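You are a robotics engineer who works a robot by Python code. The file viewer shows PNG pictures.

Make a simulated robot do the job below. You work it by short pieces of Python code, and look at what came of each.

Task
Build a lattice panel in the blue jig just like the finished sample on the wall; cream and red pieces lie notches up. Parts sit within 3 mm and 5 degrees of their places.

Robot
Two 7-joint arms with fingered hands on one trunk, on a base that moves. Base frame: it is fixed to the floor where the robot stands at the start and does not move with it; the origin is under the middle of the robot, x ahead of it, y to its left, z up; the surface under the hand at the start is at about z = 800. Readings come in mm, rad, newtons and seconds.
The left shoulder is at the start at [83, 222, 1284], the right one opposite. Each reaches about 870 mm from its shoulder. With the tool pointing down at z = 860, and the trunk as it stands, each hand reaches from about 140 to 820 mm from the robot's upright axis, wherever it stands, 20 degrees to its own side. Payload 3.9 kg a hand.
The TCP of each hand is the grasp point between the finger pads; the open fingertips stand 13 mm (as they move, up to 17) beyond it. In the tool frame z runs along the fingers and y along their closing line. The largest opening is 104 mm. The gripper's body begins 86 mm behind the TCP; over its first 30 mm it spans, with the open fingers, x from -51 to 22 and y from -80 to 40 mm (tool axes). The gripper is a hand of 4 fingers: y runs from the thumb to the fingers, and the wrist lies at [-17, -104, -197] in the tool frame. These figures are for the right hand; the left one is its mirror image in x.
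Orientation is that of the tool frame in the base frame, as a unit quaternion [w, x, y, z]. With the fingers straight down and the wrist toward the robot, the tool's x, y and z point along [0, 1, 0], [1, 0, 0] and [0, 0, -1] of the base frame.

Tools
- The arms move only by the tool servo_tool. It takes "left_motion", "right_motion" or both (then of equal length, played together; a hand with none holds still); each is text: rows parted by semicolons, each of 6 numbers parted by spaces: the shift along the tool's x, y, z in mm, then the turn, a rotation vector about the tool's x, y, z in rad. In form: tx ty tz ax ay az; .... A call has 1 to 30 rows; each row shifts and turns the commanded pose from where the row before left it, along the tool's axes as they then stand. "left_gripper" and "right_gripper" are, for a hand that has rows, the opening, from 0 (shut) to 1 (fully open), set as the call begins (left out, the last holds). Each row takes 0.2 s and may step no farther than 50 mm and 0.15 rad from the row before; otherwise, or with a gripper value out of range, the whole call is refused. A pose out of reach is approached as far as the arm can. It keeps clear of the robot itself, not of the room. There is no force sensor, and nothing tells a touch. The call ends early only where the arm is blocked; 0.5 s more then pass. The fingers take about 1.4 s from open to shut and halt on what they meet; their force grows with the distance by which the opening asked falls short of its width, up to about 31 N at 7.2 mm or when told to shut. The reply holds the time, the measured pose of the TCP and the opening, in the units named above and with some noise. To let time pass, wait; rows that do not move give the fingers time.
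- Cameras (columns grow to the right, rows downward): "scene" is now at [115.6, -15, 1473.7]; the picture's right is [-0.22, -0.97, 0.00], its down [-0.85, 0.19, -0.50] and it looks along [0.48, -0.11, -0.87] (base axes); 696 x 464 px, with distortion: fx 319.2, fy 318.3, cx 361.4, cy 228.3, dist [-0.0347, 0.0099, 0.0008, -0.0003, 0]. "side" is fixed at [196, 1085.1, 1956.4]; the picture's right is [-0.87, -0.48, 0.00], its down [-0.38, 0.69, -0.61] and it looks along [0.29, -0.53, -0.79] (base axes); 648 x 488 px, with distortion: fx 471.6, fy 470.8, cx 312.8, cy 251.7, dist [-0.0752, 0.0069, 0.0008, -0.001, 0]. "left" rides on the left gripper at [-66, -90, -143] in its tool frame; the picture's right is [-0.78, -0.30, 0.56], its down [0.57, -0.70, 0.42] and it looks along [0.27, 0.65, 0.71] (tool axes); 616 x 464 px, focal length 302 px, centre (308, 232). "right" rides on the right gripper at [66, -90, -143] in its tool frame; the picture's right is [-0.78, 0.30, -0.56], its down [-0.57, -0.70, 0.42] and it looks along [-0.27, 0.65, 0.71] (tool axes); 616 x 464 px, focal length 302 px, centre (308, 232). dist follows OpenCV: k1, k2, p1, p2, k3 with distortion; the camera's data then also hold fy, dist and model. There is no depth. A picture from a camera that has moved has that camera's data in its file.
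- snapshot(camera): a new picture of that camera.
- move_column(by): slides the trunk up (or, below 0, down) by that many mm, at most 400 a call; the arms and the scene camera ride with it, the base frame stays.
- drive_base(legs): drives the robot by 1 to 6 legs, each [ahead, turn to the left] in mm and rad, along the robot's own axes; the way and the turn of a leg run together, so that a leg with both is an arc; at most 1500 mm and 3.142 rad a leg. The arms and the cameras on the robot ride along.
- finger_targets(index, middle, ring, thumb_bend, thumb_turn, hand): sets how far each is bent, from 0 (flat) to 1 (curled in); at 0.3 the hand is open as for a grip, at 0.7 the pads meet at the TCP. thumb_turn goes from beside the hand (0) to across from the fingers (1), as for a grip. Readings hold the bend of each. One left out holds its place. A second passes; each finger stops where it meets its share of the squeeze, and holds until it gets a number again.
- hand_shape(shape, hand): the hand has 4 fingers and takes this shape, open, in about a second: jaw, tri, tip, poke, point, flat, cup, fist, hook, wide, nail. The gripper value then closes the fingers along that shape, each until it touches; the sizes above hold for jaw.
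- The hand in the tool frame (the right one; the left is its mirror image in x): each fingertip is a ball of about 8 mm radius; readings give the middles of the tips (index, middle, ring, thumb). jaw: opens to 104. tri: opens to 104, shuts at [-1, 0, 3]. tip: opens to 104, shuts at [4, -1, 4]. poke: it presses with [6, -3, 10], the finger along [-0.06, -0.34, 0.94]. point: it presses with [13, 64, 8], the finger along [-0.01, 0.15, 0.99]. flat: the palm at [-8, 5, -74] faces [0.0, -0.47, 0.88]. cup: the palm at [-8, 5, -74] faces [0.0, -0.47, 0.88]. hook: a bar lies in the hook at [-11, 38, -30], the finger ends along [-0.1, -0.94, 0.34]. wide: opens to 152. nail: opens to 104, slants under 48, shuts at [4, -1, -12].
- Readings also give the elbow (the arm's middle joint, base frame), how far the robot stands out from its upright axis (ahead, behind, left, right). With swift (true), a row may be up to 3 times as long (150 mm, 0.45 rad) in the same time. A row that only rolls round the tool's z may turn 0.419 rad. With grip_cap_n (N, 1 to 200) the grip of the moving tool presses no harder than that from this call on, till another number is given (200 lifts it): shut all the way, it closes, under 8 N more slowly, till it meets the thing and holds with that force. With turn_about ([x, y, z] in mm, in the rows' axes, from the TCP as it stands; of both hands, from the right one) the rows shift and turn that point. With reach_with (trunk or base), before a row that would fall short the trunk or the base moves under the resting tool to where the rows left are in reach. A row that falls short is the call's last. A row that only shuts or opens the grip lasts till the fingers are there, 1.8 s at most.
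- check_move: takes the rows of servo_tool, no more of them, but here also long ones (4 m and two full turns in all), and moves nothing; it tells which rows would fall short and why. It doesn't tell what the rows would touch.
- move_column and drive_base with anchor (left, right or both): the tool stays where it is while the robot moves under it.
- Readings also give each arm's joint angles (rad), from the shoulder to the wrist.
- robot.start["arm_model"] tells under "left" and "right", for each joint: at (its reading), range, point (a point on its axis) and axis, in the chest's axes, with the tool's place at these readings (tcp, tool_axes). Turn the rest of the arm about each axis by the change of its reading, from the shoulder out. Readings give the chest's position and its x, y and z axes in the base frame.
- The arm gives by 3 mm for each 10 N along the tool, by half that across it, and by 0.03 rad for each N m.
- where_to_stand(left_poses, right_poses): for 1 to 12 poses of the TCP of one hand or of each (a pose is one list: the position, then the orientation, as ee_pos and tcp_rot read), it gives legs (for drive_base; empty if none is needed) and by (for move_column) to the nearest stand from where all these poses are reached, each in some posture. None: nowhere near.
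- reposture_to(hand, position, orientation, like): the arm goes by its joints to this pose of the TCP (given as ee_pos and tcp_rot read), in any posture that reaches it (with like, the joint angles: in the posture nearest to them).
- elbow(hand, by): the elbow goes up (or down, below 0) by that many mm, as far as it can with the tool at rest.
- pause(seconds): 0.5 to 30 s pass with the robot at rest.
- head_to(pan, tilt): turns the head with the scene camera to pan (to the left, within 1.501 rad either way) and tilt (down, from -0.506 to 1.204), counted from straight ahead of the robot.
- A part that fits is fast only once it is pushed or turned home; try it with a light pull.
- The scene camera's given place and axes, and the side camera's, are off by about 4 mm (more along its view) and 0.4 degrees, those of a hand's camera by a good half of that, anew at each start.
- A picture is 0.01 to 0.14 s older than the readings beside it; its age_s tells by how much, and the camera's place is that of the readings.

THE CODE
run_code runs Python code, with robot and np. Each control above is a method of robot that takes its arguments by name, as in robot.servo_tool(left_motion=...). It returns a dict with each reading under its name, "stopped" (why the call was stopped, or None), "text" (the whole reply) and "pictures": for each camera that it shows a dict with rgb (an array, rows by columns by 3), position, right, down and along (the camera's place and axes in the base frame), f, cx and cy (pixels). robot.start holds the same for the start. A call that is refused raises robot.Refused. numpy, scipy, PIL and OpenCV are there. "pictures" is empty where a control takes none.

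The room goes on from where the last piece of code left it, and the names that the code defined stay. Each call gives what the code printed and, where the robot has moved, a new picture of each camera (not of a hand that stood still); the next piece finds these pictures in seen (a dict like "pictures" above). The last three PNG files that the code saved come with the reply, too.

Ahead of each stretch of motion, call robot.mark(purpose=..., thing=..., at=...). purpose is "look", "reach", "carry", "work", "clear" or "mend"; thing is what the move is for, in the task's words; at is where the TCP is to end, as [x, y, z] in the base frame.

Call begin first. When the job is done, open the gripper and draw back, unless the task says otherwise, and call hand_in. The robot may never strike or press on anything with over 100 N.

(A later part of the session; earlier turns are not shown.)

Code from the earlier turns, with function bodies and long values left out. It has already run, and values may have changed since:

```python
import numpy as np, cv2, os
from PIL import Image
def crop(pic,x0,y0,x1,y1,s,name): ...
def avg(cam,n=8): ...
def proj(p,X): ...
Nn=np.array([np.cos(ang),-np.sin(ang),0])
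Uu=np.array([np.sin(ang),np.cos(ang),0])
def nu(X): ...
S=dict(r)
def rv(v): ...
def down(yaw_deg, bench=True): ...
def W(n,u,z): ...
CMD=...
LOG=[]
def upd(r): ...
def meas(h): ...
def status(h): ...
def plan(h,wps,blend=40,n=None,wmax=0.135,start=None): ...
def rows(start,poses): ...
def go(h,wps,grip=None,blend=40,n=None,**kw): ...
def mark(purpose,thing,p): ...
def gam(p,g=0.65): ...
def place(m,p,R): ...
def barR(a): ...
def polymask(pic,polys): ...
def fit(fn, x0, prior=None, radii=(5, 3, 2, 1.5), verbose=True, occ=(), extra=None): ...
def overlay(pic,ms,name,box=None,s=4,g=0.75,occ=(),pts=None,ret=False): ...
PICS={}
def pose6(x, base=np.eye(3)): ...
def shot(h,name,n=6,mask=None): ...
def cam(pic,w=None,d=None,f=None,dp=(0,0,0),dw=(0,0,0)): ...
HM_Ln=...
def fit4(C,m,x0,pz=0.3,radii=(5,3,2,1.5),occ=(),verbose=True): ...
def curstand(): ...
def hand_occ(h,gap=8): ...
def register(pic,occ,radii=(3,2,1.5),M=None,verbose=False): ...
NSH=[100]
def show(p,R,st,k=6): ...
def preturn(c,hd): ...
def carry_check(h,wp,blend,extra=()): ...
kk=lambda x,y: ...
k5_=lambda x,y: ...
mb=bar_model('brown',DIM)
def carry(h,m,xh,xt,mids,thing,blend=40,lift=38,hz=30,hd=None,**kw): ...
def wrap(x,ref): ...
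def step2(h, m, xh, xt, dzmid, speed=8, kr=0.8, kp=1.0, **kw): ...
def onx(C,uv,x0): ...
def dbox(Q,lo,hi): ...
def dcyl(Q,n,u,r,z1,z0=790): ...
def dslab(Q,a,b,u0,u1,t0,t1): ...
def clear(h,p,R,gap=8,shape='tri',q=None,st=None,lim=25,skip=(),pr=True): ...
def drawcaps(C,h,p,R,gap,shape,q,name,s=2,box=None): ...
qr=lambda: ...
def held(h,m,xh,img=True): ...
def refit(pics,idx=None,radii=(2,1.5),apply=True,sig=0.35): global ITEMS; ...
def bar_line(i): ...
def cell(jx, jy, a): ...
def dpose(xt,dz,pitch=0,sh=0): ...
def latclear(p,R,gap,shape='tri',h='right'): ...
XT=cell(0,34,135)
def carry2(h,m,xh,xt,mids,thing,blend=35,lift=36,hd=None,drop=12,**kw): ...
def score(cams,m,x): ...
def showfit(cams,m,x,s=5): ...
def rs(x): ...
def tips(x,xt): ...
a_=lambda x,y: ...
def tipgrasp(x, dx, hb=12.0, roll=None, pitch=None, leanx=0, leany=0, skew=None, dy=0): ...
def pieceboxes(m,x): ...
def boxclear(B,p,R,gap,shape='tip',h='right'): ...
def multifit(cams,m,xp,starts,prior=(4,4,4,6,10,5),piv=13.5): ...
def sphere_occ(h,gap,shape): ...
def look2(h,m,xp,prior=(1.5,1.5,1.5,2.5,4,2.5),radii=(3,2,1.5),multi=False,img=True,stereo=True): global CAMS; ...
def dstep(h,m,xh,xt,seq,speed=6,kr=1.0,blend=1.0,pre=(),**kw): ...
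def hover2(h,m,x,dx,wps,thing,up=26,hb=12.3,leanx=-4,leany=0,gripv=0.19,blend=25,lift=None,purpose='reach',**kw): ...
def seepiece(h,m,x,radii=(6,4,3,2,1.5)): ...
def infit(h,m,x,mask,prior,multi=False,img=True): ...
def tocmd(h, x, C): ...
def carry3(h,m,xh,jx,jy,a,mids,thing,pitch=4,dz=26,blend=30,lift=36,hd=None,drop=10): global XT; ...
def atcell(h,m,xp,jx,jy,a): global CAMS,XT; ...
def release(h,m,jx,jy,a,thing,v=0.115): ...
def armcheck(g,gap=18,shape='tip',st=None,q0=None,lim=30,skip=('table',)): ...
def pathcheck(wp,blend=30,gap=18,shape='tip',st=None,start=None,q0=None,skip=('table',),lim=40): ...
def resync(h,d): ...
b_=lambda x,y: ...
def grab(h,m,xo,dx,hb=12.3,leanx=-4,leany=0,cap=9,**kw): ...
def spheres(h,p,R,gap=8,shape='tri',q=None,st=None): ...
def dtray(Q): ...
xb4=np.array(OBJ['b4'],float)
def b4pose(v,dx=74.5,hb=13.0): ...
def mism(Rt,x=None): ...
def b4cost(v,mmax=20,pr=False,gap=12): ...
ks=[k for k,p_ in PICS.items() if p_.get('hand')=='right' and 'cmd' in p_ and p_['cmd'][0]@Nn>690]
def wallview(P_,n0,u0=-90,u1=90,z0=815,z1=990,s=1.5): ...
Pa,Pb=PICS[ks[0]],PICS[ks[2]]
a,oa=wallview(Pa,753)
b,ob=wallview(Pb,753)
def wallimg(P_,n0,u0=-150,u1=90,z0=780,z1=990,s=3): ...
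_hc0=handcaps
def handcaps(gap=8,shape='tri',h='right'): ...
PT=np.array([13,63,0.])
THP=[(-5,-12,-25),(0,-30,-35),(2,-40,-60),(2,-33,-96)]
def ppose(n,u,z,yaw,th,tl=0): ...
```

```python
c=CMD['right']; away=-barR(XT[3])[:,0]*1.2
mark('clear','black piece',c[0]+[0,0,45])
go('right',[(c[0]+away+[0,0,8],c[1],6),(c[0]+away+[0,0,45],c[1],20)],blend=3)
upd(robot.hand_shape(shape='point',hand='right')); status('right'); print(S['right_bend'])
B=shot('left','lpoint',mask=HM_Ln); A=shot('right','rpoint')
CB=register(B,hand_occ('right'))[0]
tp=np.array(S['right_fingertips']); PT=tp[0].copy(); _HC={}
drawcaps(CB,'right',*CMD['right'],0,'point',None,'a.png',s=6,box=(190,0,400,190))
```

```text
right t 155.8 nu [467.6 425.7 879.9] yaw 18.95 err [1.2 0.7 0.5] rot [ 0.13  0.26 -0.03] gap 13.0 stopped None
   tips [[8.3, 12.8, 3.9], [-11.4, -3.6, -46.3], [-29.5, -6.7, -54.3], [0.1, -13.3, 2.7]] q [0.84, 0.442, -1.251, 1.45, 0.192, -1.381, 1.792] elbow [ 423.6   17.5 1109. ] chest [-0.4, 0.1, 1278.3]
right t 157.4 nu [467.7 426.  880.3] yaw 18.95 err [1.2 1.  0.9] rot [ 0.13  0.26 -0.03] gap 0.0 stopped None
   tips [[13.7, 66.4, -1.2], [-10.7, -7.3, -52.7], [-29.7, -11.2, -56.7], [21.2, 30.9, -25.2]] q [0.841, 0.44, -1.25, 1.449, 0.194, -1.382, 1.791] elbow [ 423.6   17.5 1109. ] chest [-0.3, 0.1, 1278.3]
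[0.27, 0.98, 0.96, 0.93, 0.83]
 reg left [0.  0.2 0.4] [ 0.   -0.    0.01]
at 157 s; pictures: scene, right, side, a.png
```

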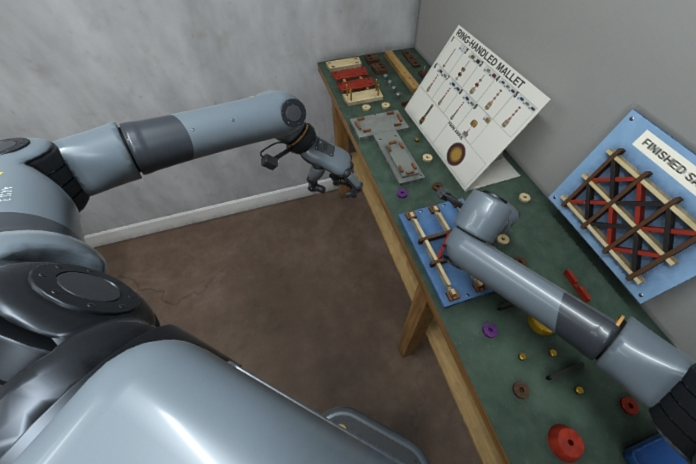

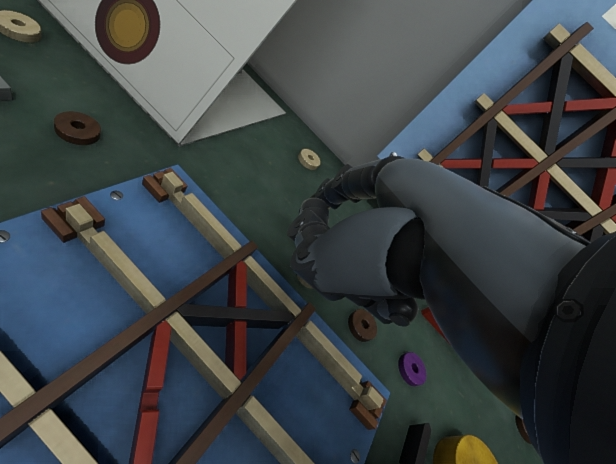

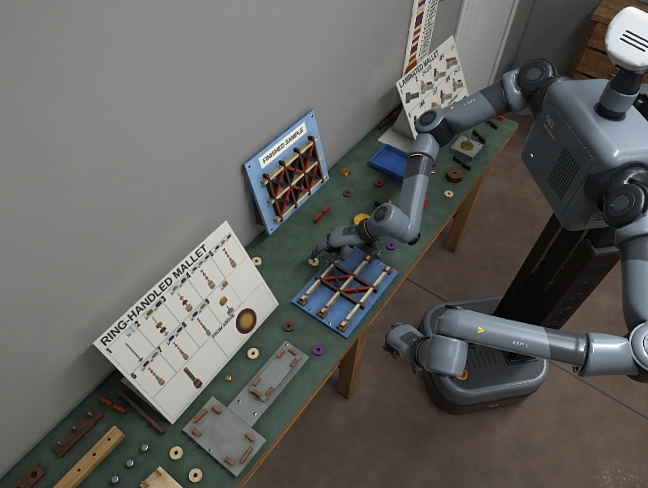

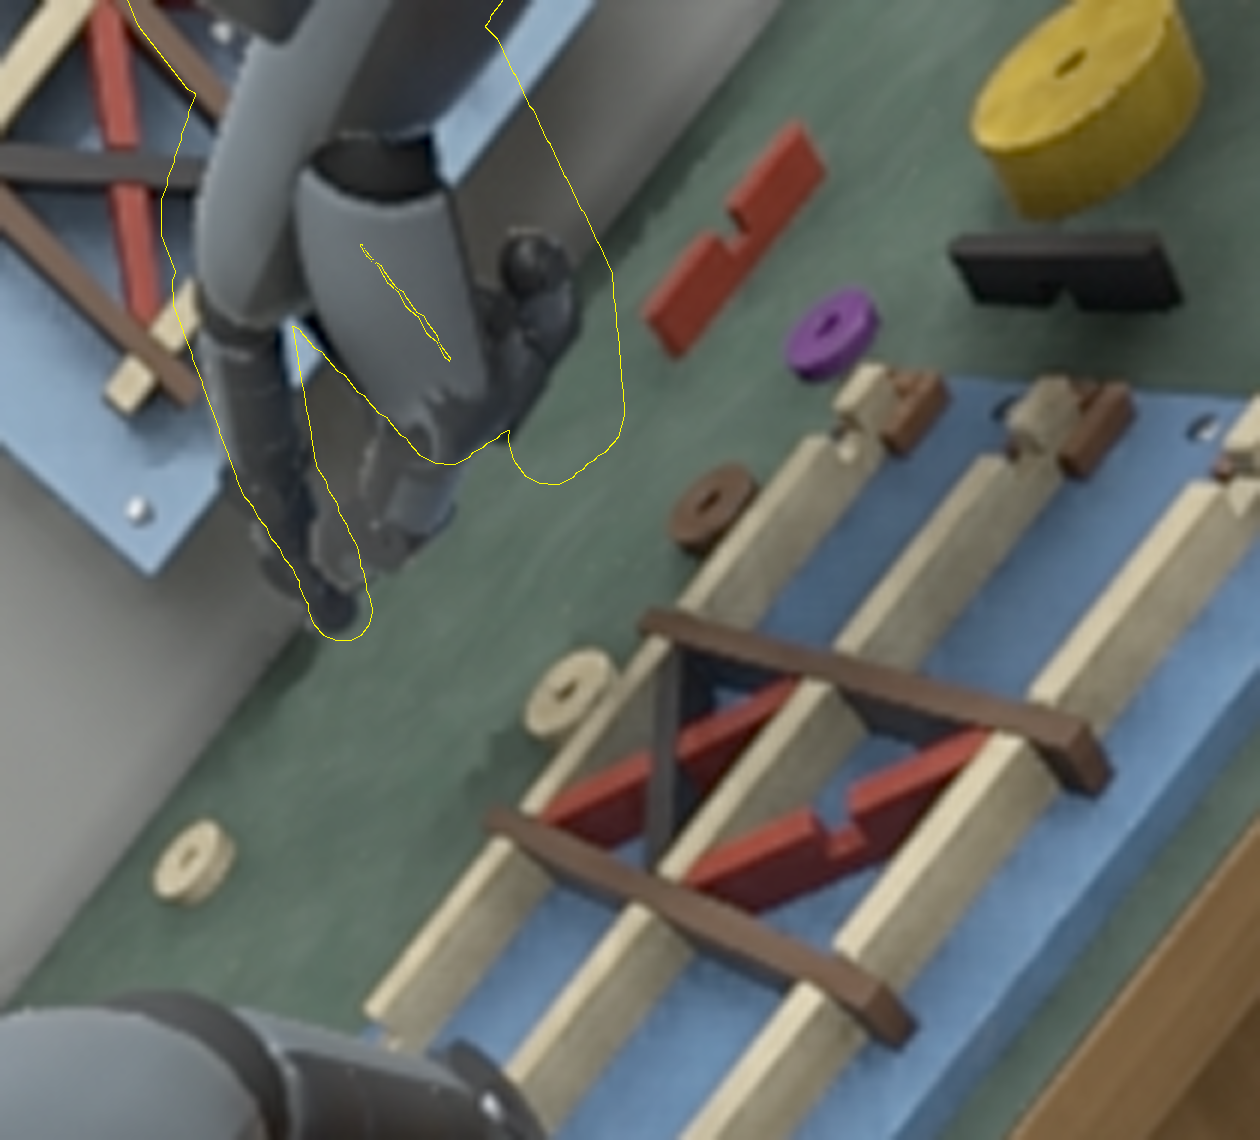

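```python
THP=[(21,31,-25),(15,11,-33),(9,-9,-53),(2,-33,-96)]; _HC={}
RP=A
ims=[]
for k in('r145','r146','r147'):
    P_=PICS[k]; polymask(P_,[[(616,262),(496,185),(406,153),(336,185),(284,255),(273,312),(276,342),(314,352),(366,362),(385,335),(424,308),(441,332),(470,372),(524,440),(546,464),(616,464)]])
    ims.append(overlay(cam(P_),[place(mb,*pose6(xb4))],None,box=(400,295,455,345),s=9,g=0.45,ret=True))
Image.fromarray(np.hstack(ims)).save('a.png')
def synth(g,M,base=RP):
    C0=cam(base); D=g[1]@C0['Rt'].T; C=dict(C0); C['position']=g[0]+D@(C0['position']-C0['tcp'])
    for k in('right','down','along'): C[k]=D@np.array(C0[k])
    C.pop('mask',None); return overlay(C,M,None,box=(130,0,530,400),s=1.5,ret=True)
Image.fromarray(np.hstack([synth(ppose(727.2,-263,836,-66,13),[place(mb,*pose6(xb4))]),synth(ppose(715,-170,850,-66,13),[place(mb,*pose6(xb4))])])).save('b.png')
```

```text
overlay box (400, 295, 455, 345) scale 9.0
overlay box (400, 295, 455, 345) scale 9.0
overlay box (400, 295, 455, 345) scale 9.0
overlay box (130, 0, 530, 400) scale 1.5
overlay box (130, 0, 530, 400) scale 1.5
at 157 s; pictures: a.png, b.png
```

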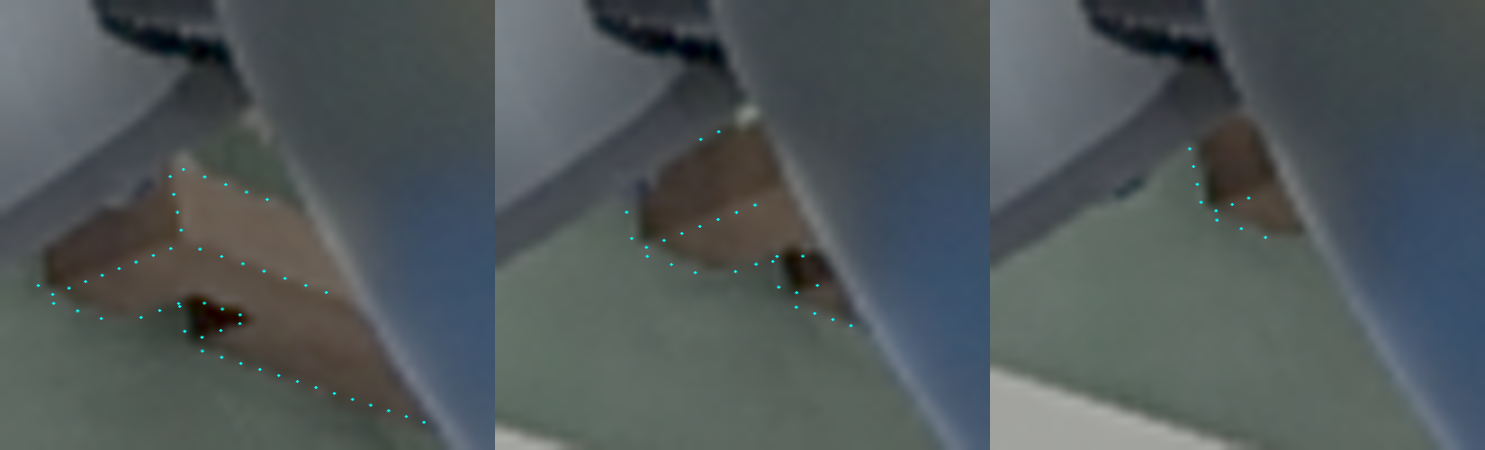

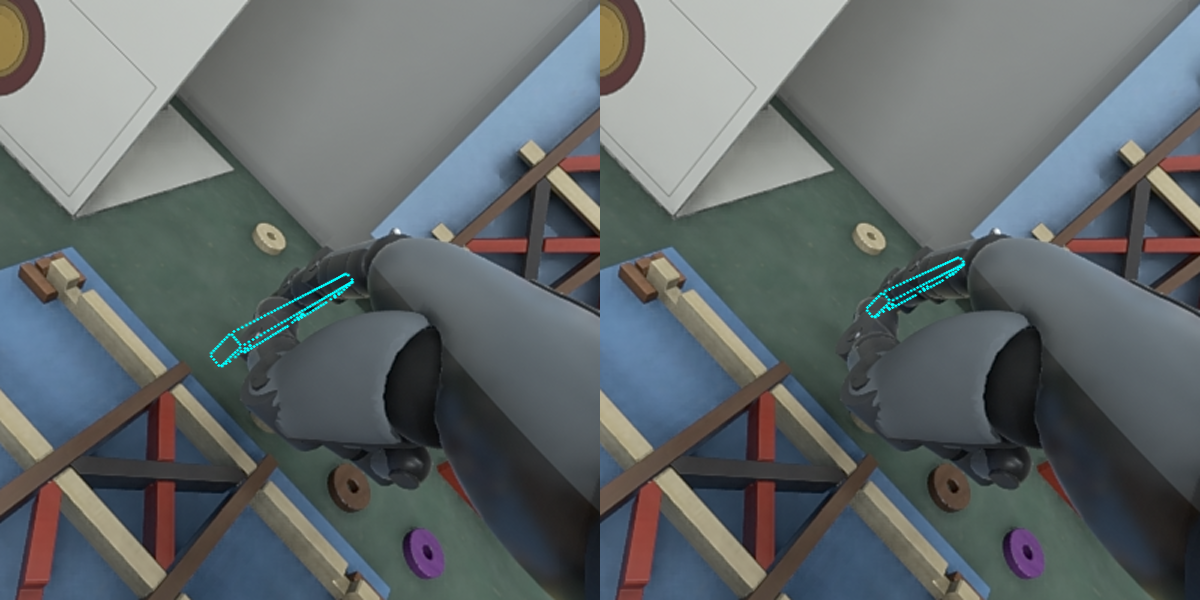

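```python
xb4[:2]+=[0.7,-0.7]
for yaw,th in[(-66,14),(-66,20),(-62,20),(-66,25)]:
    print(yaw,th)
    for n,u in[(727.9,-263),(705,-135),(682,-8)]: clear('right',*ppose(n,u,825,yaw,th),0,'point',lim=22,skip=())
hv=ppose(727.9,-263,837,-64,19)
wps=[(W(520,180,905),down(-15)),ppose(680,-60,872,-56,14),ppose(718,-190,852,-64,19)+(30,),hv+(20,)]
q1=pathcheck(wps,30,0,'point')
dr=[ppose(727.9,-263,824.5,-64,19)+(5,),ppose(705,-135,824.5,-64,17)+(15,),ppose(682,-8,824.5,-58,15)+(15,)]
pathcheck(dr,5,0,'point',start=hv,q0=q1)
carry_check('right',wps,30); print(robot.check_move(right_motion=rows(CMD['right'],plan('right',wps+dr,10,n=30)))['text'])
```

```text
-66 14
    {'wall': (16.9, 'index'), 'table': (16.7, 'index'), 'gusset': (18.6, 'ring')}
    {'table': (16.7, 'index'), 'tray': (8.7, 'middle')}
    {'table': (16.7, 'index'), 'sample': (3.5, 'cam'), 'cap': (20.4, 'thumb')}
-66 20
    {'wall': (16.9, 'index'), 'table': (16.7, 'index')}
    {'table': (16.7, 'index'), 'tray': (0.8, 'middle')}
    {'table': (16.7, 'index'), 'sample': (2.6, 'cam'), 'cap': (16.5, 'thumb')}
-62 20
    {'wall': (16.9, 'index'), 'table': (16.7, 'index'), 'gusset': (20.0, 'ring'), 'foot': (21.9, 'thumb')}
    {'table': (16.7, 'index'), 'tray': (0.8, 'middle')}
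    {'table': (16.7, 'index'), 'sample': (16.6, 'cam'), 'cap': (17.9, 'thumb')}
-66 25
    {'wall': (16.9, 'index'), 'table': (16.7, 'index'), 'tray': (21.5, 'thumb'), 'foot': (15.6, 'middle')}
    {'table': (16.7, 'index'), 'tray': (-5.9, 'middle')}
    {'table': (16.7, 'index'), 'sample': (1.0, 'cam'), 'cap': (13.3, 'thumb')}
21 rows; end q [-0.05  1.22 -0.7   1.58  0.36 -1.59  2.46] e 0.1 {'wall': (16.9, 'index', [688.0, -213.0, 814.0]), 'signL': (26.3, 'palm', [688.0, -213.0, 814.0]), 'gusset': (21.5, 'ring', [688.0, -213.0, 814.0]), 'tray': (27.1, 'middle', [682.0, -166.0, 824.0]), 'foot': (35.0, 'thumb', [688.0, -213.0, 814.0])}
21 rows; end q [ 0.37  0.79 -0.89  1.47  0.28 -1.9   2.45] e 0.1 {'wall': (16.9, 'index', [688.0, -213.0, 812.0]), 'signL': (27.4, 'palm', [688.0, -213.0, 812.0]), 'gusset': (21.5, 'ring', [688.0, -213.0, 812.0]), 'tray': (4.1, 'middle', [669.0, -108.0, 804.0]), 'sample': (27.0, 'cam', [641.0, 18.0, 806.0]), 'foot': (17.3, 'index', [674.0, -137.0, 803.0]), 'cap': (21.9, 'thumb', [637.0, 39.0, 806.0])}
21 every row is in reach
every row is in reach
right fingertips at the last pose, as now bent (base frame): [[677.0, -97.0, 822.0], [620.0, -30.0, 854.0], [601.0, -34.0, 855.0], [668.0, -57.0, 836.0]]
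at 157 s; pictures: scene, side
```

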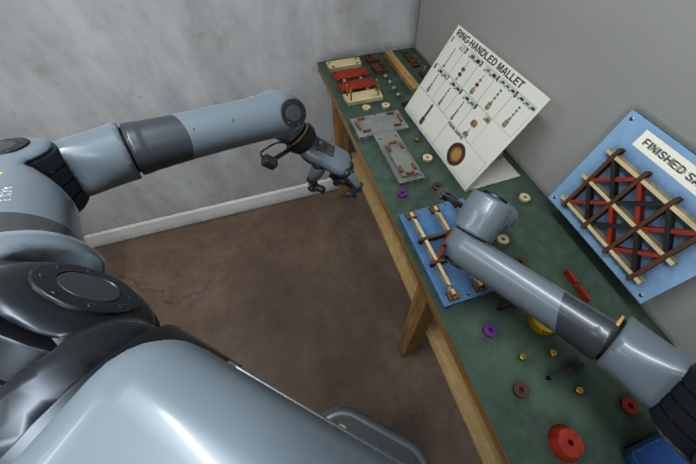

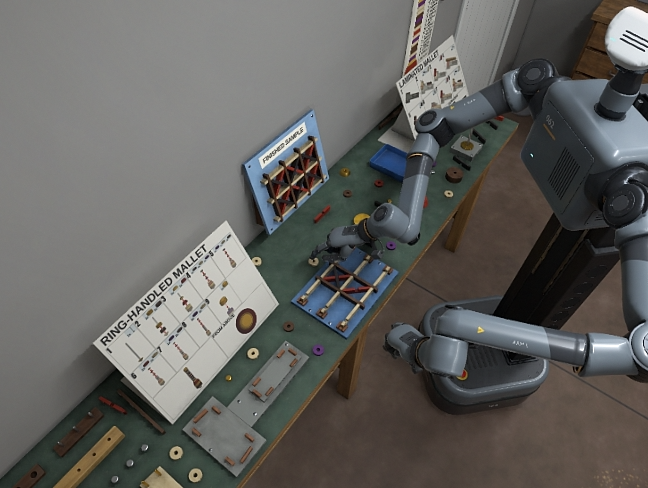

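```python
hv=ppose(727.4,-263,840,-65,17)
wps=[(W(520,180,905),down(-15)),ppose(680,-60,874,-56,14),ppose(718,-190,854,-65,17)+(30,),hv+(20,)]
mark('reach','brown bar',ppose(727.9,-263,825,-65,17)[0])
go('right',wps,blend=30)
HM_P=[[(616,262),(496,185),(406,150),(340,163),(312,190),(290,222),(288,265),(305,292),(360,310),(400,330),(425,315),(546,464),(616,464)]]
NSH[0]+=1; A=shot('right','r%d'%NSH[0],mask=HM_P); C=cam(A)
scn=(np.array([[W(753.4,-420,800.3),W(753.4,-100,800.3)],[W(700.1,-183,803.2),W(700.1,-420,803.2)],[W(700.1,-183,803.2),W(600,-183,803.2)]]),[])
overlay(C,[place(mb,*pose6(xb4)),scn],'a.png',box=(180,120,460,380),s=4.5,g=0.5,pts=[(C['tcp']+C['Rt']@PT,8)])
```

```text
right t 162.2 nu [ 691.  -211.6  816.1] yaw -64.94 err [ 2.7 -0.  -3.3] rot [0.22 0.2  0.02] gap 0.0 stopped None
   tips [[12.8, 63.9, -0.3], [-11.5, -7.3, -56.5], [-29.9, -9.8, -60.8], [18.9, 31.0, -25.9]] q [-0.045, 1.234, -0.681, 1.58, 0.41, -1.569, 2.449] elbow [ 406.4 -285.1 1165.6] chest [-0.4, -0.2, 1279.0]
overlay box (180, 120, 460, 380) scale 4.5
at 162 s; pictures: scene, right, side, a.png
```

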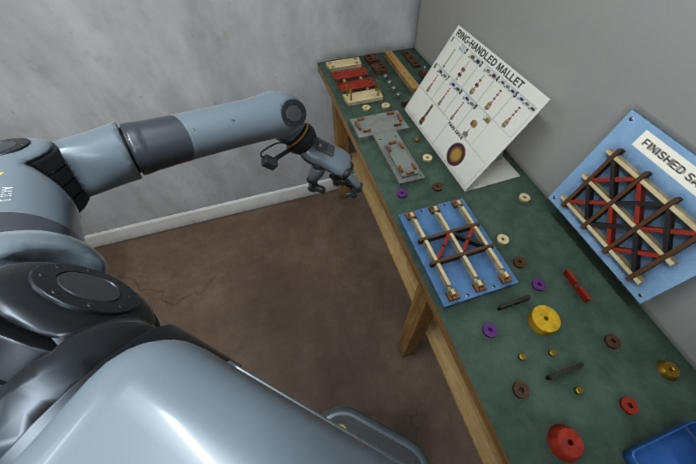

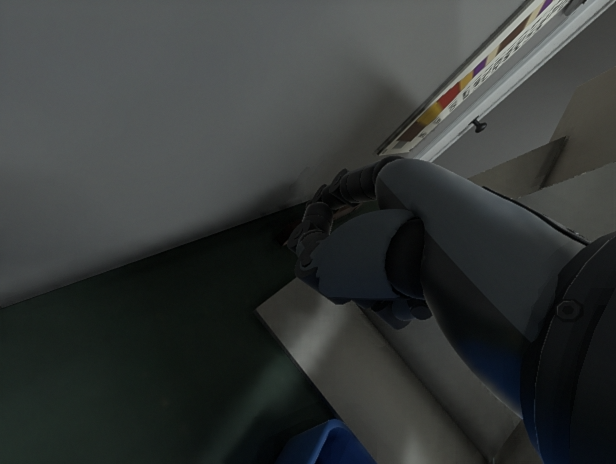

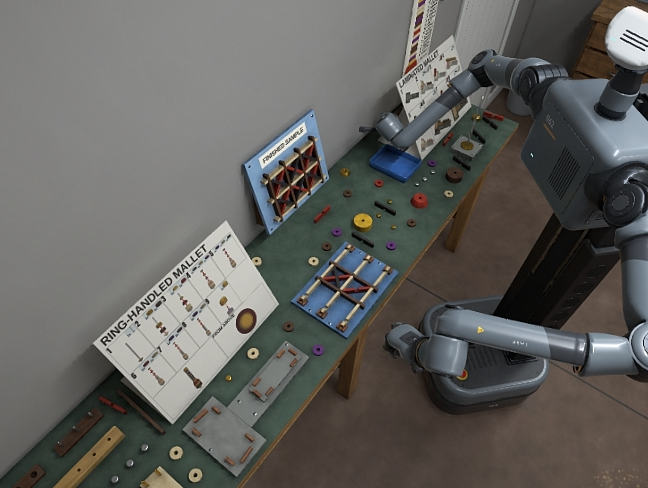

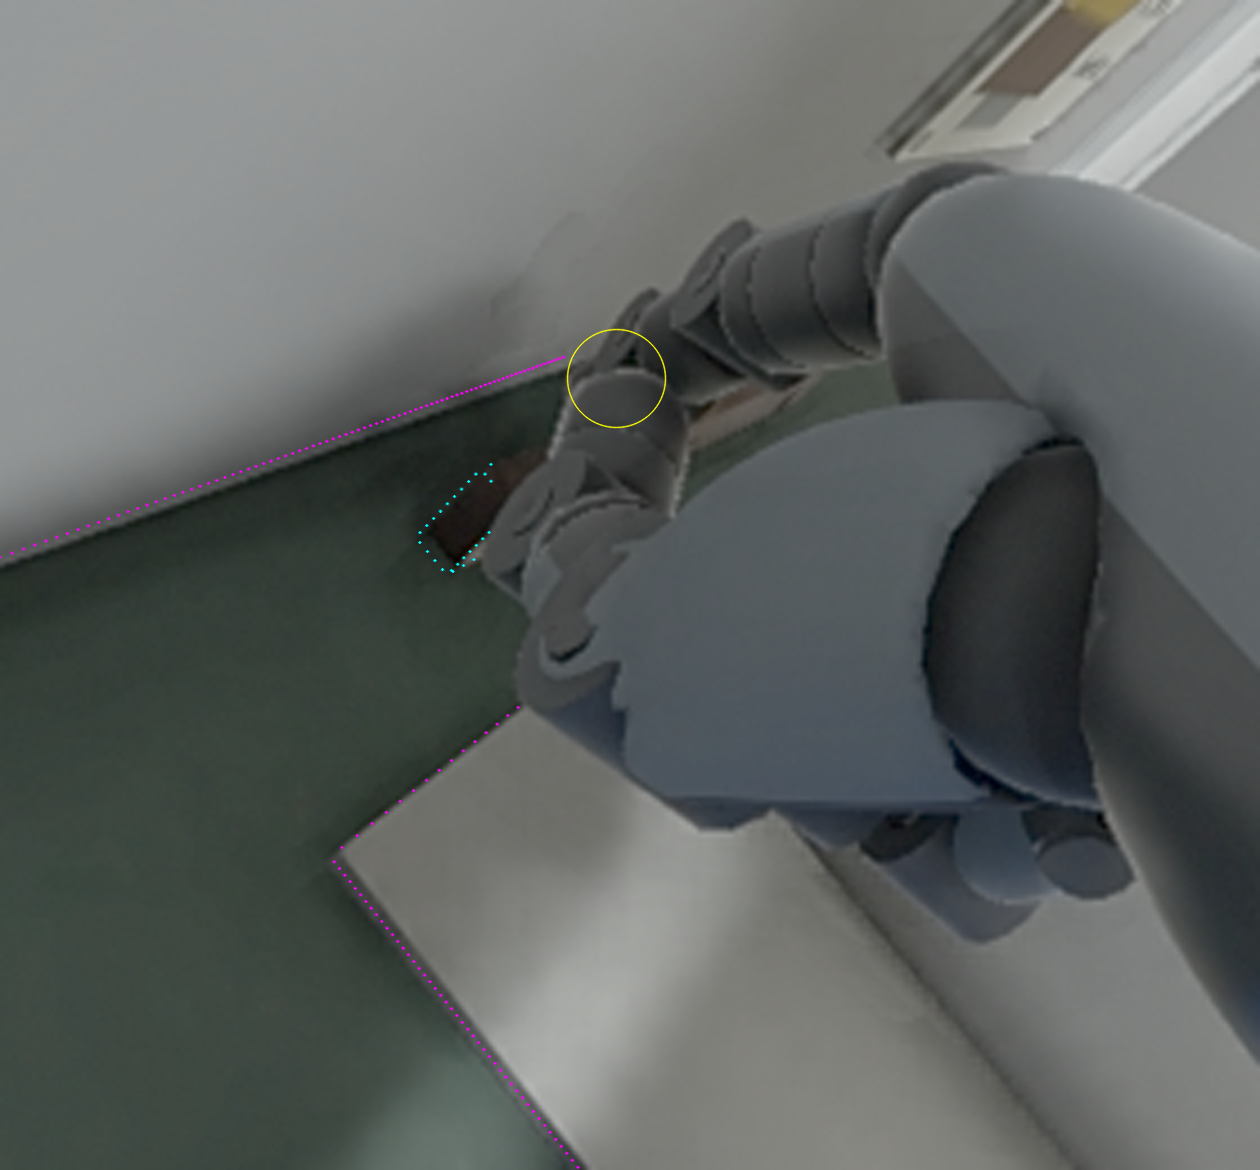

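```python
def bright(P_,g=0.5): P_['g']=(np.clip(P_['f32'],0,255)/255)**g*255*1.3; return P_
A=shot('right','r%d'%NSH[0],n=12); bright(A)
M_=np.zeros((464,616),np.uint8); cv2.fillPoly(M_,[np.array([(616,262),(496,185),(406,150),(340,163),(312,190),(300,218),(286,241),(290,275),(305,292),(360,310),(400,330),(425,315),(546,464),(616,464)],np.int32)],1)
cv2.fillPoly(M_,[np.array([(335,212),(356,207),(375,203),(372,210),(352,217),(335,226)],np.int32)],0); A['mask']=M_>0; HM_PM=M_>0
Mb=place(mb,*pose6(xb4)); MM=(np.concatenate([Mb[0],scn[0]]),Mb[1])
d=fit(lambda x:[(cam(A,dp=x[:3],dw=x[3:]),MM)],np.zeros(6),prior=[2]*3+[0.15]*3,radii=(4,3,2,1.5)); print(nu(d[:3]))
C=cam(A,dp=d[:3],dw=d[3:])
xb=fit4(C,mb,xb4,pz=0.2,radii=(2,1.5))
overlay(C,[place(mb,*pose6(xb)),scn],'a.png',box=(250,170,400,290),s=8,g=0.4,pts=[(C['tcp']+d[:3]+C['Rt']@PT,8)])
PTs=[s['right_fingertips'][0] for s in LOG[-1:]]+[tp[0]]; print(PTs)
tcp=C['tcp']+d[:3]; print('tcp',nu(tcp),'cmd',nu(CMD['right'][0]),'meas',nu(meas('right')[0]),'tip',nu(tcp+C['Rt']@np.array([13,64.2,-0.3])))
```

```text
fit n [208] rms 0.59 x [-0.46, 4.91, 2.75, -0.17, 0.05, 0.47] sd [0.31, 0.3, 0.3, 0.1, 0.09, 0.05]
[-1.1  4.8  2.7]
fit n [34] rms 0.62 x [727.03, -326.55, 800.38, 88.65] sd [0.1, 0.47, 0.2, 0.07]
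overlay box (250, 170, 400, 290) scale 8.0
[[12.8, 63.9, -0.3], array([13.7, 66.4, -1.2])]
tcp [ 690.1 -206.4  818.8] cmd [ 688.3 -211.6  819.4] meas [ 691.  -211.6  816.1] tip [ 727.9 -256.5  837.7]
at 162 s; pictures: a.png
```

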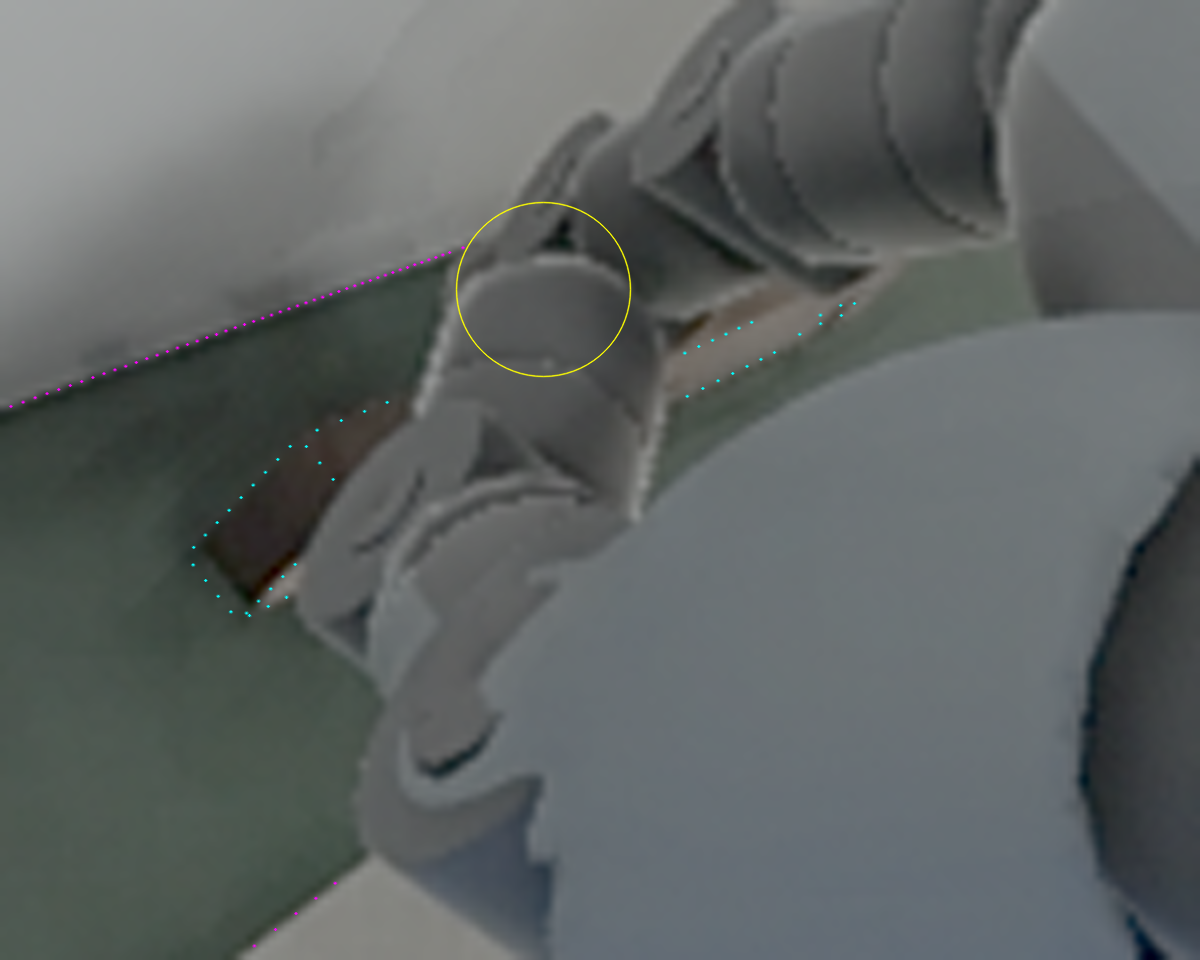

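```python
PS=[bright(PICS[k]) for k in('r145','r146','r147')]+[A]
def scene_m(v):
    wn,ws,fn,fu,fz=v; wl=lambda u:W(wn+ws*(u+100)/100,u,800.3)
    return np.array([[wl(-420),wl(60)],[W(fn,fu,fz),W(fn,-420,fz)],[W(fn,fu,fz),W(600,fu,fz)],[W(fn,fu,800.3),W(600,fu,800.3)]])
def fn_(x):
    Mb=place(mb,*pose6([x[0],x[1],800.3,x[2],0,0])); MM=(np.concatenate([Mb[0],Mb[0],scene_m(x[3:8])[:3]]),Mb[1]+[(W(570,-101,812),barR(0),np.array([82,63,13.]))])
    return [(cam(p_,dp=x[8+6*j:11+6*j],dw=x[11+6*j:14+6*j]),MM) for j,p_ in enumerate(PS)]
x0=np.r_[727.9,-326.1,89.9,753.2,0.3,700.1,-183,803.2,np.zeros(24)]
xx=fit(fn_,x0,prior=[1.5,1.5,0.3,2,0.5,2,2,1.5]+([0.7]*3+[0.08]*3)*4,radii=(3,2,1.5),verbose=False)
print(np.round(xx[:8],2)); 
for j in range(4): print(nu(xx[8+6*j:11+6*j]),np.round(xx[11+6*j:14+6*j],2))
C,MM=fn_(xx)[3]; d=xx[26:29]
overlay(C,[MM],'a.png',box=(230,170,400,330),s=7,g=0.4,pts=[(C['tcp']+d+C['Rt']@PT,8)])
C1,MM=fn_(xx)[0]; overlay(C1,[MM],'b.png',box=(350,295,480,420),s=8,g=0.45)
tcp=C['tcp']+d; print('tcp',nu(tcp),'cmd',nu(CMD['right'][0]),'meas',nu(meas('right')[0]),'tip',nu(tcp+C['Rt']@np.array([13,64.2,-0.3])))
```

```text
[ 727.56 -327.31   89.08  752.61    0.49  700.82 -183.64  802.39]
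[-0.3  0.1  0.4] [-0.11  0.03  0.15]
[-0.2 -0.4  0.1] [-0.02  0.02  0.13]
[-0.2 -0.1  0.2] [-0.09  0.04  0.15]
[ 0.7  0.8 -0.5] [0.07 0.12 0.17]
overlay box (230, 170, 400, 330) scale 7.0
overlay box (350, 295, 480, 420) scale 8.0
tcp [ 691.9 -210.5  815.5] cmd [ 688.3 -211.6  819.4] meas [ 691.  -211.6  816.1] tip [ 729.7 -260.5  834.4]
at 162 s; pictures: a.png, b.png
```

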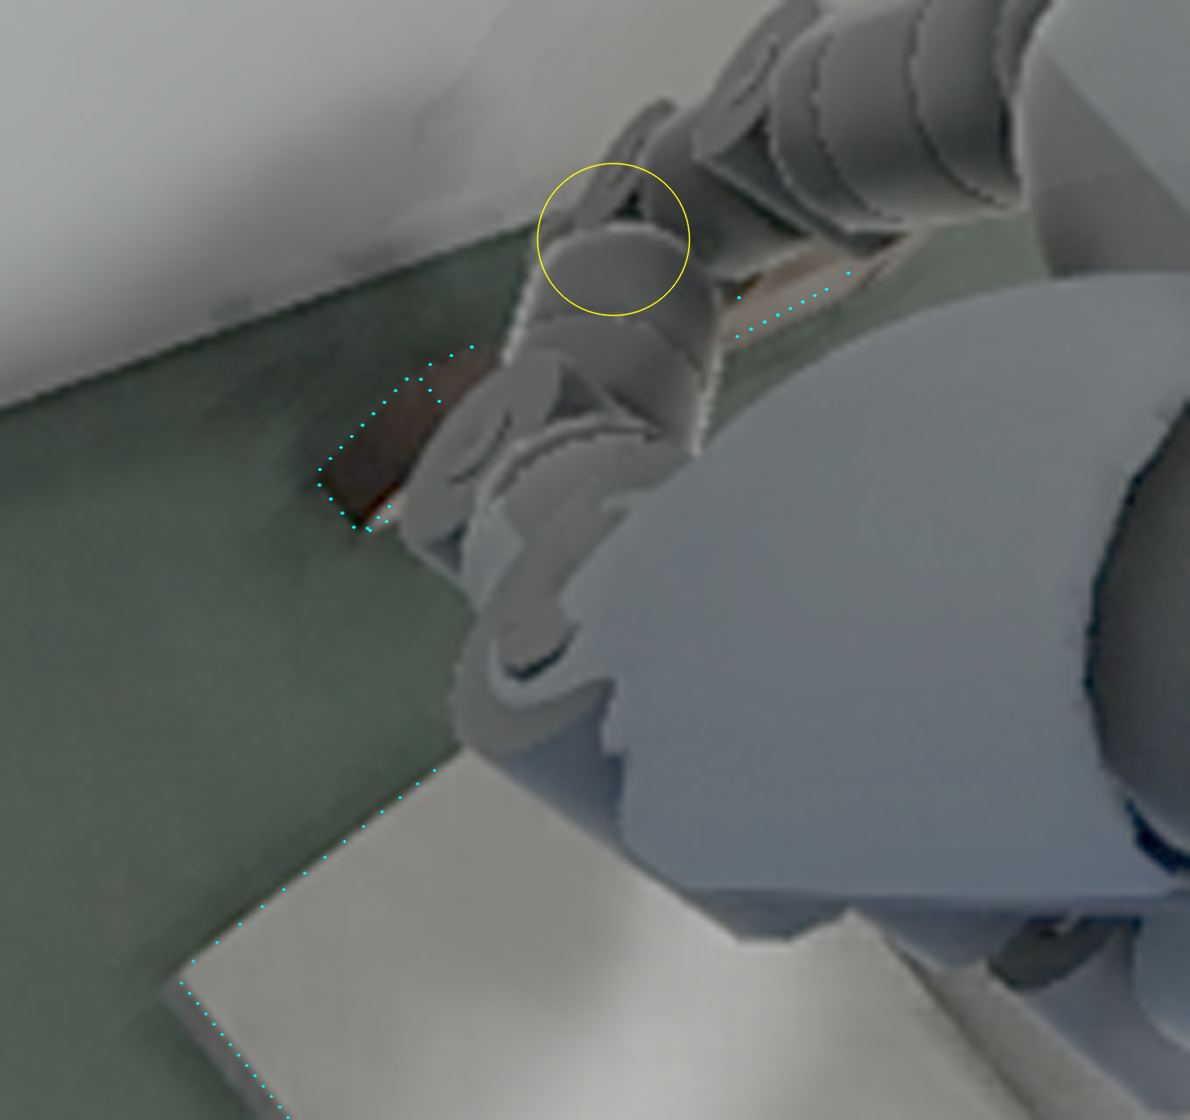

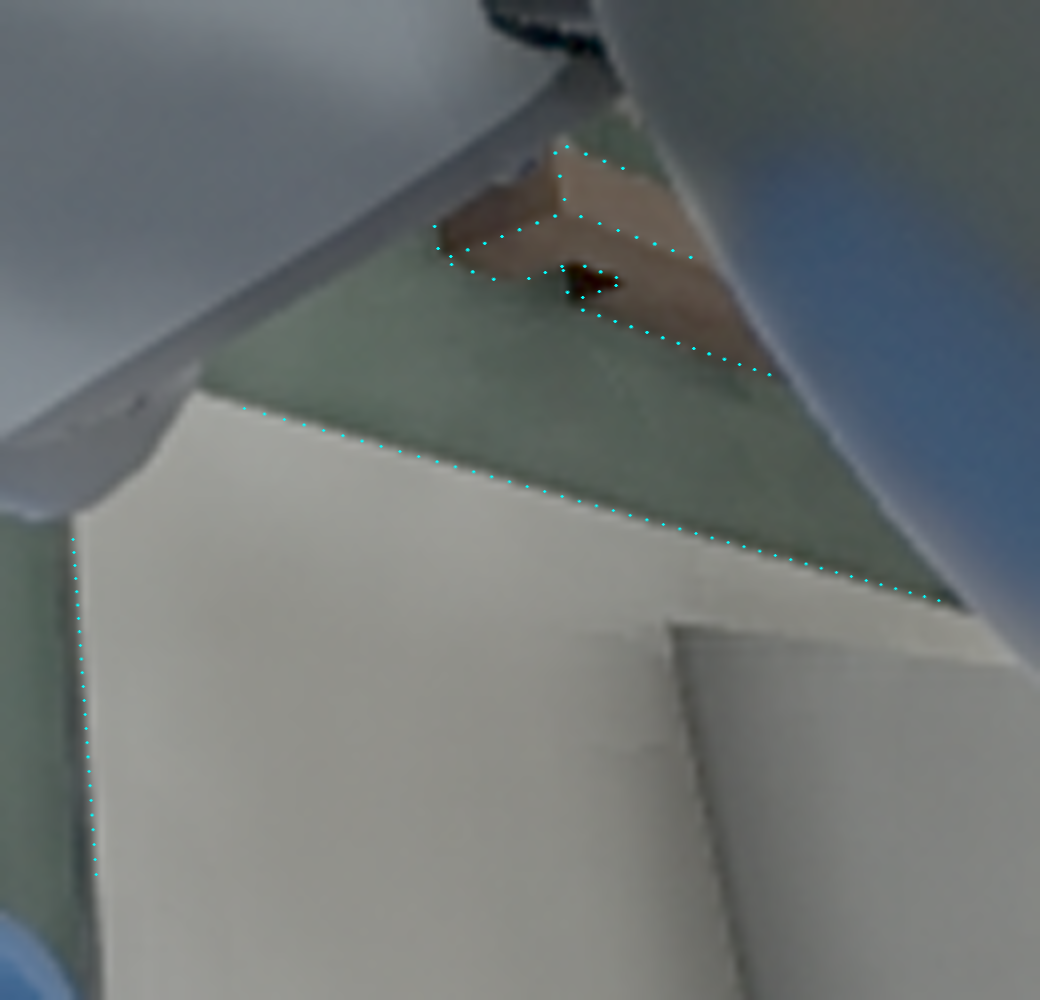

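```python
PT=np.array([13,64.2,-0.3]); _HC={}
xb4=np.array([727.56,-327.3,800.3,89.3,0,0])
resync('right',nu(tcp)-nu(CMD['right'][0]))
pts=[(728.3,-264),(724.5,-219)]
mark('work','brown bar',ppose(682,-8,824.5,-58,14)[0])
go('right',[ppose(728.3,-264,829,-65,17)+(6,),ppose(728.3,-264,824.3,-65,17)+(3,)],blend=0.5)
go('right',[ppose(723.5,-219,824.3,-65,17)+(12,)])
def seeb4(xp,box=(200,150,420,330)):
    NSH[0]+=1; A=bright(shot('right','r%d'%NSH[0],n=8)); A['mask']=HM_PM; C=cam(A)
    x=fit(lambda x:[(C,place(mb,*pose6(x)))],xp,prior=[2,3,0.5,2,3,0.3],radii=(4,3,2,1.5))
    overlay(C,[place(mb,*pose6(x))],'a.png',box=box,s=6,g=0.4,pts=[(C['tcp']+C['Rt']@PT,8)])
    p,R=pose6(x); print('tip in bar',np.round(R.T@(C['tcp']+C['Rt']@np.array(S['right_fingertips'][0])-p),1)); return x
xb=seeb4([726,-282.5,800.3,91.5,0,0])
```

```text
right t 163.2 nu [ 689.6 -213.8  806.1] yaw -64.94 err [-1.   0.2  0.9] rot [0.11 0.18 0.02] gap 0.0 stopped None
   tips [[12.8, 63.9, -0.3], [-11.5, -7.3, -56.5], [-29.9, -9.8, -60.8], [18.9, 31.0, -25.9]] q [-0.044, 1.213, -0.693, 1.552, 0.394, -1.553, 2.454] elbow [ 404.6 -283.9 1157.5] chest [-0.7, 0.0, 1279.1]
right t 164.7 nu [ 684.8 -168.4  805.7] yaw -64.94 err [-1.   0.5  0.5] rot [0.22 0.2  0.02] gap 96.2 stopped None
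   tips [[13.1, 61.6, 0.1], [-11.5, -7.3, -56.5], [-29.9, -9.8, -60.8], [18.9, 31.0, -25.9]] q [0.04, 1.136, -0.717, 1.546, 0.37, -1.648, 2.449] elbow [ 408.1 -264.6 1139.5] chest [-0.5, -0.3, 1279.0]
fit n [5] rms 0.24 x [725.45, -281.68, 800.26, 92.24, 0.52, 0.02] sd [1.66, 1.38, 0.48, 1.13, 1.62, 0.29]
overlay box (200, 150, 420, 330) scale 6.0
tip in bar [65.7  0.7 22.9]
at 165 s; pictures: scene, right, side, a.png
```

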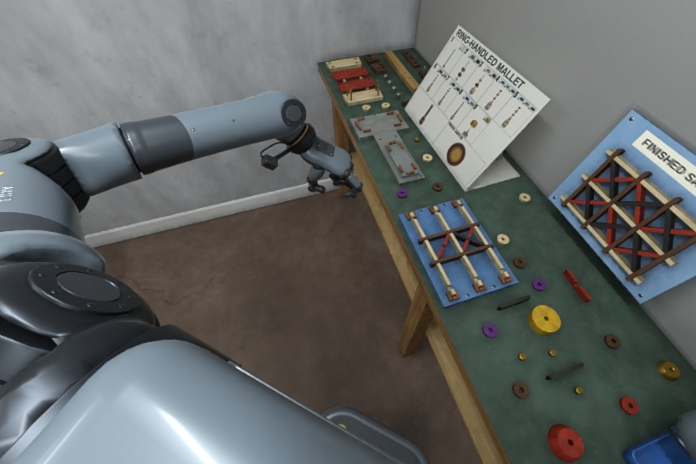

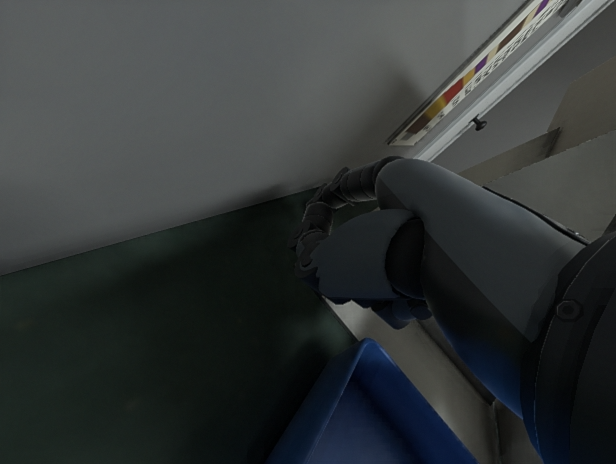

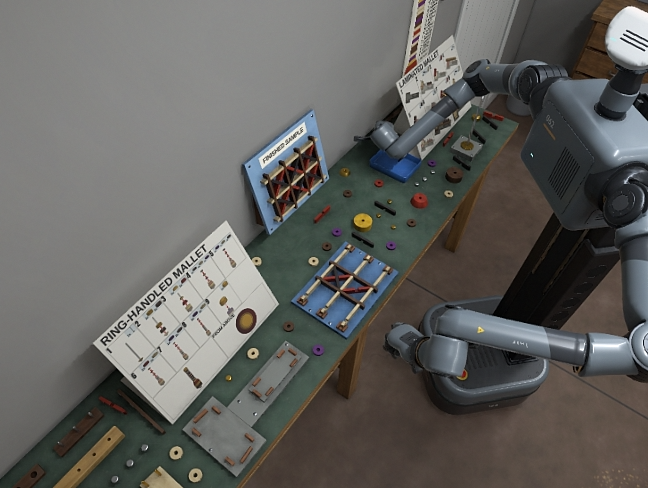

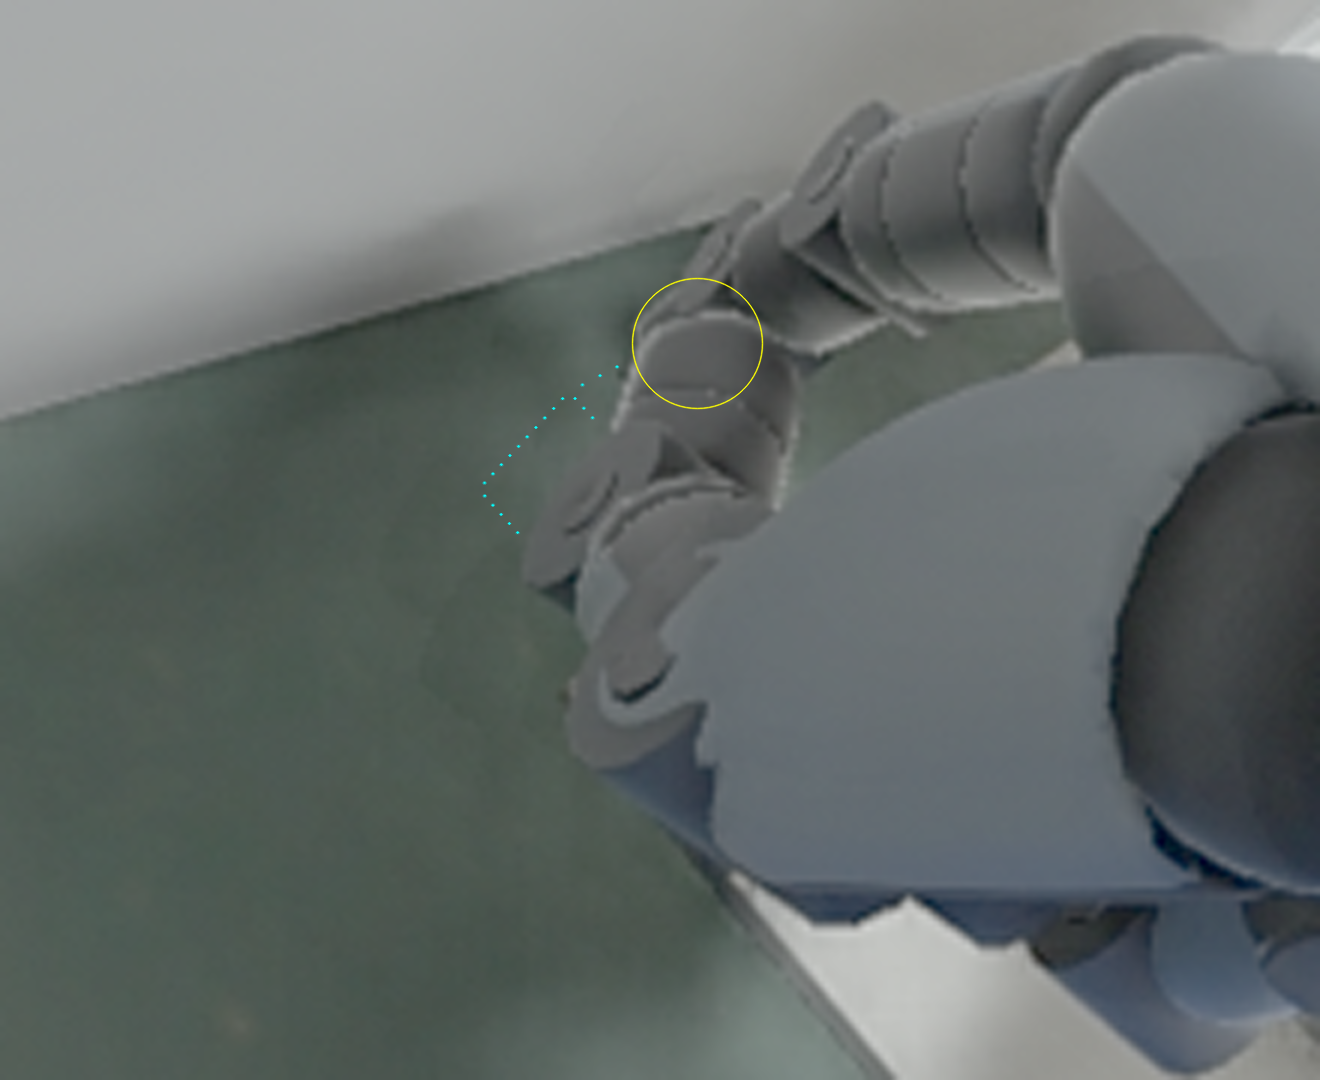

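```python
SD3=avg('side',12); crop(gam(SD3,0.55),350,90,430,170,12,'a.png')
A=PICS[list(PICS)[-1]]; C=cam(A); C.pop('mask')
overlay(C,[place(mb,*pose6(xb4))],'b.png',box=(290,160,400,250),s=12,g=0.4)
print(S['right_bend'],[ (round(s['clock'],1),s['right_fingertips'][0],s['right_bend']) for s in LOG[-4:]])
```

```text
overlay box (290, 160, 400, 250) scale 12.0
[0.3, 1.0, 1.0, 1.0, 0.87] [(155.8, [8.3, 12.8, 3.9], [0.67, 0.93, 0.95, 0.65, 1.0]), (162.2, [12.8, 63.9, -0.3], [0.29, 1.0, 1.0, 1.0, 0.87]), (163.2, [12.8, 63.9, -0.3], [0.29, 1.0, 1.0, 1.0, 0.87]), (164.7, [13.1, 61.6, 0.1], [0.3, 1.0, 1.0, 1.0, 0.87])]
at 165 s; pictures: a.png, b.png
```

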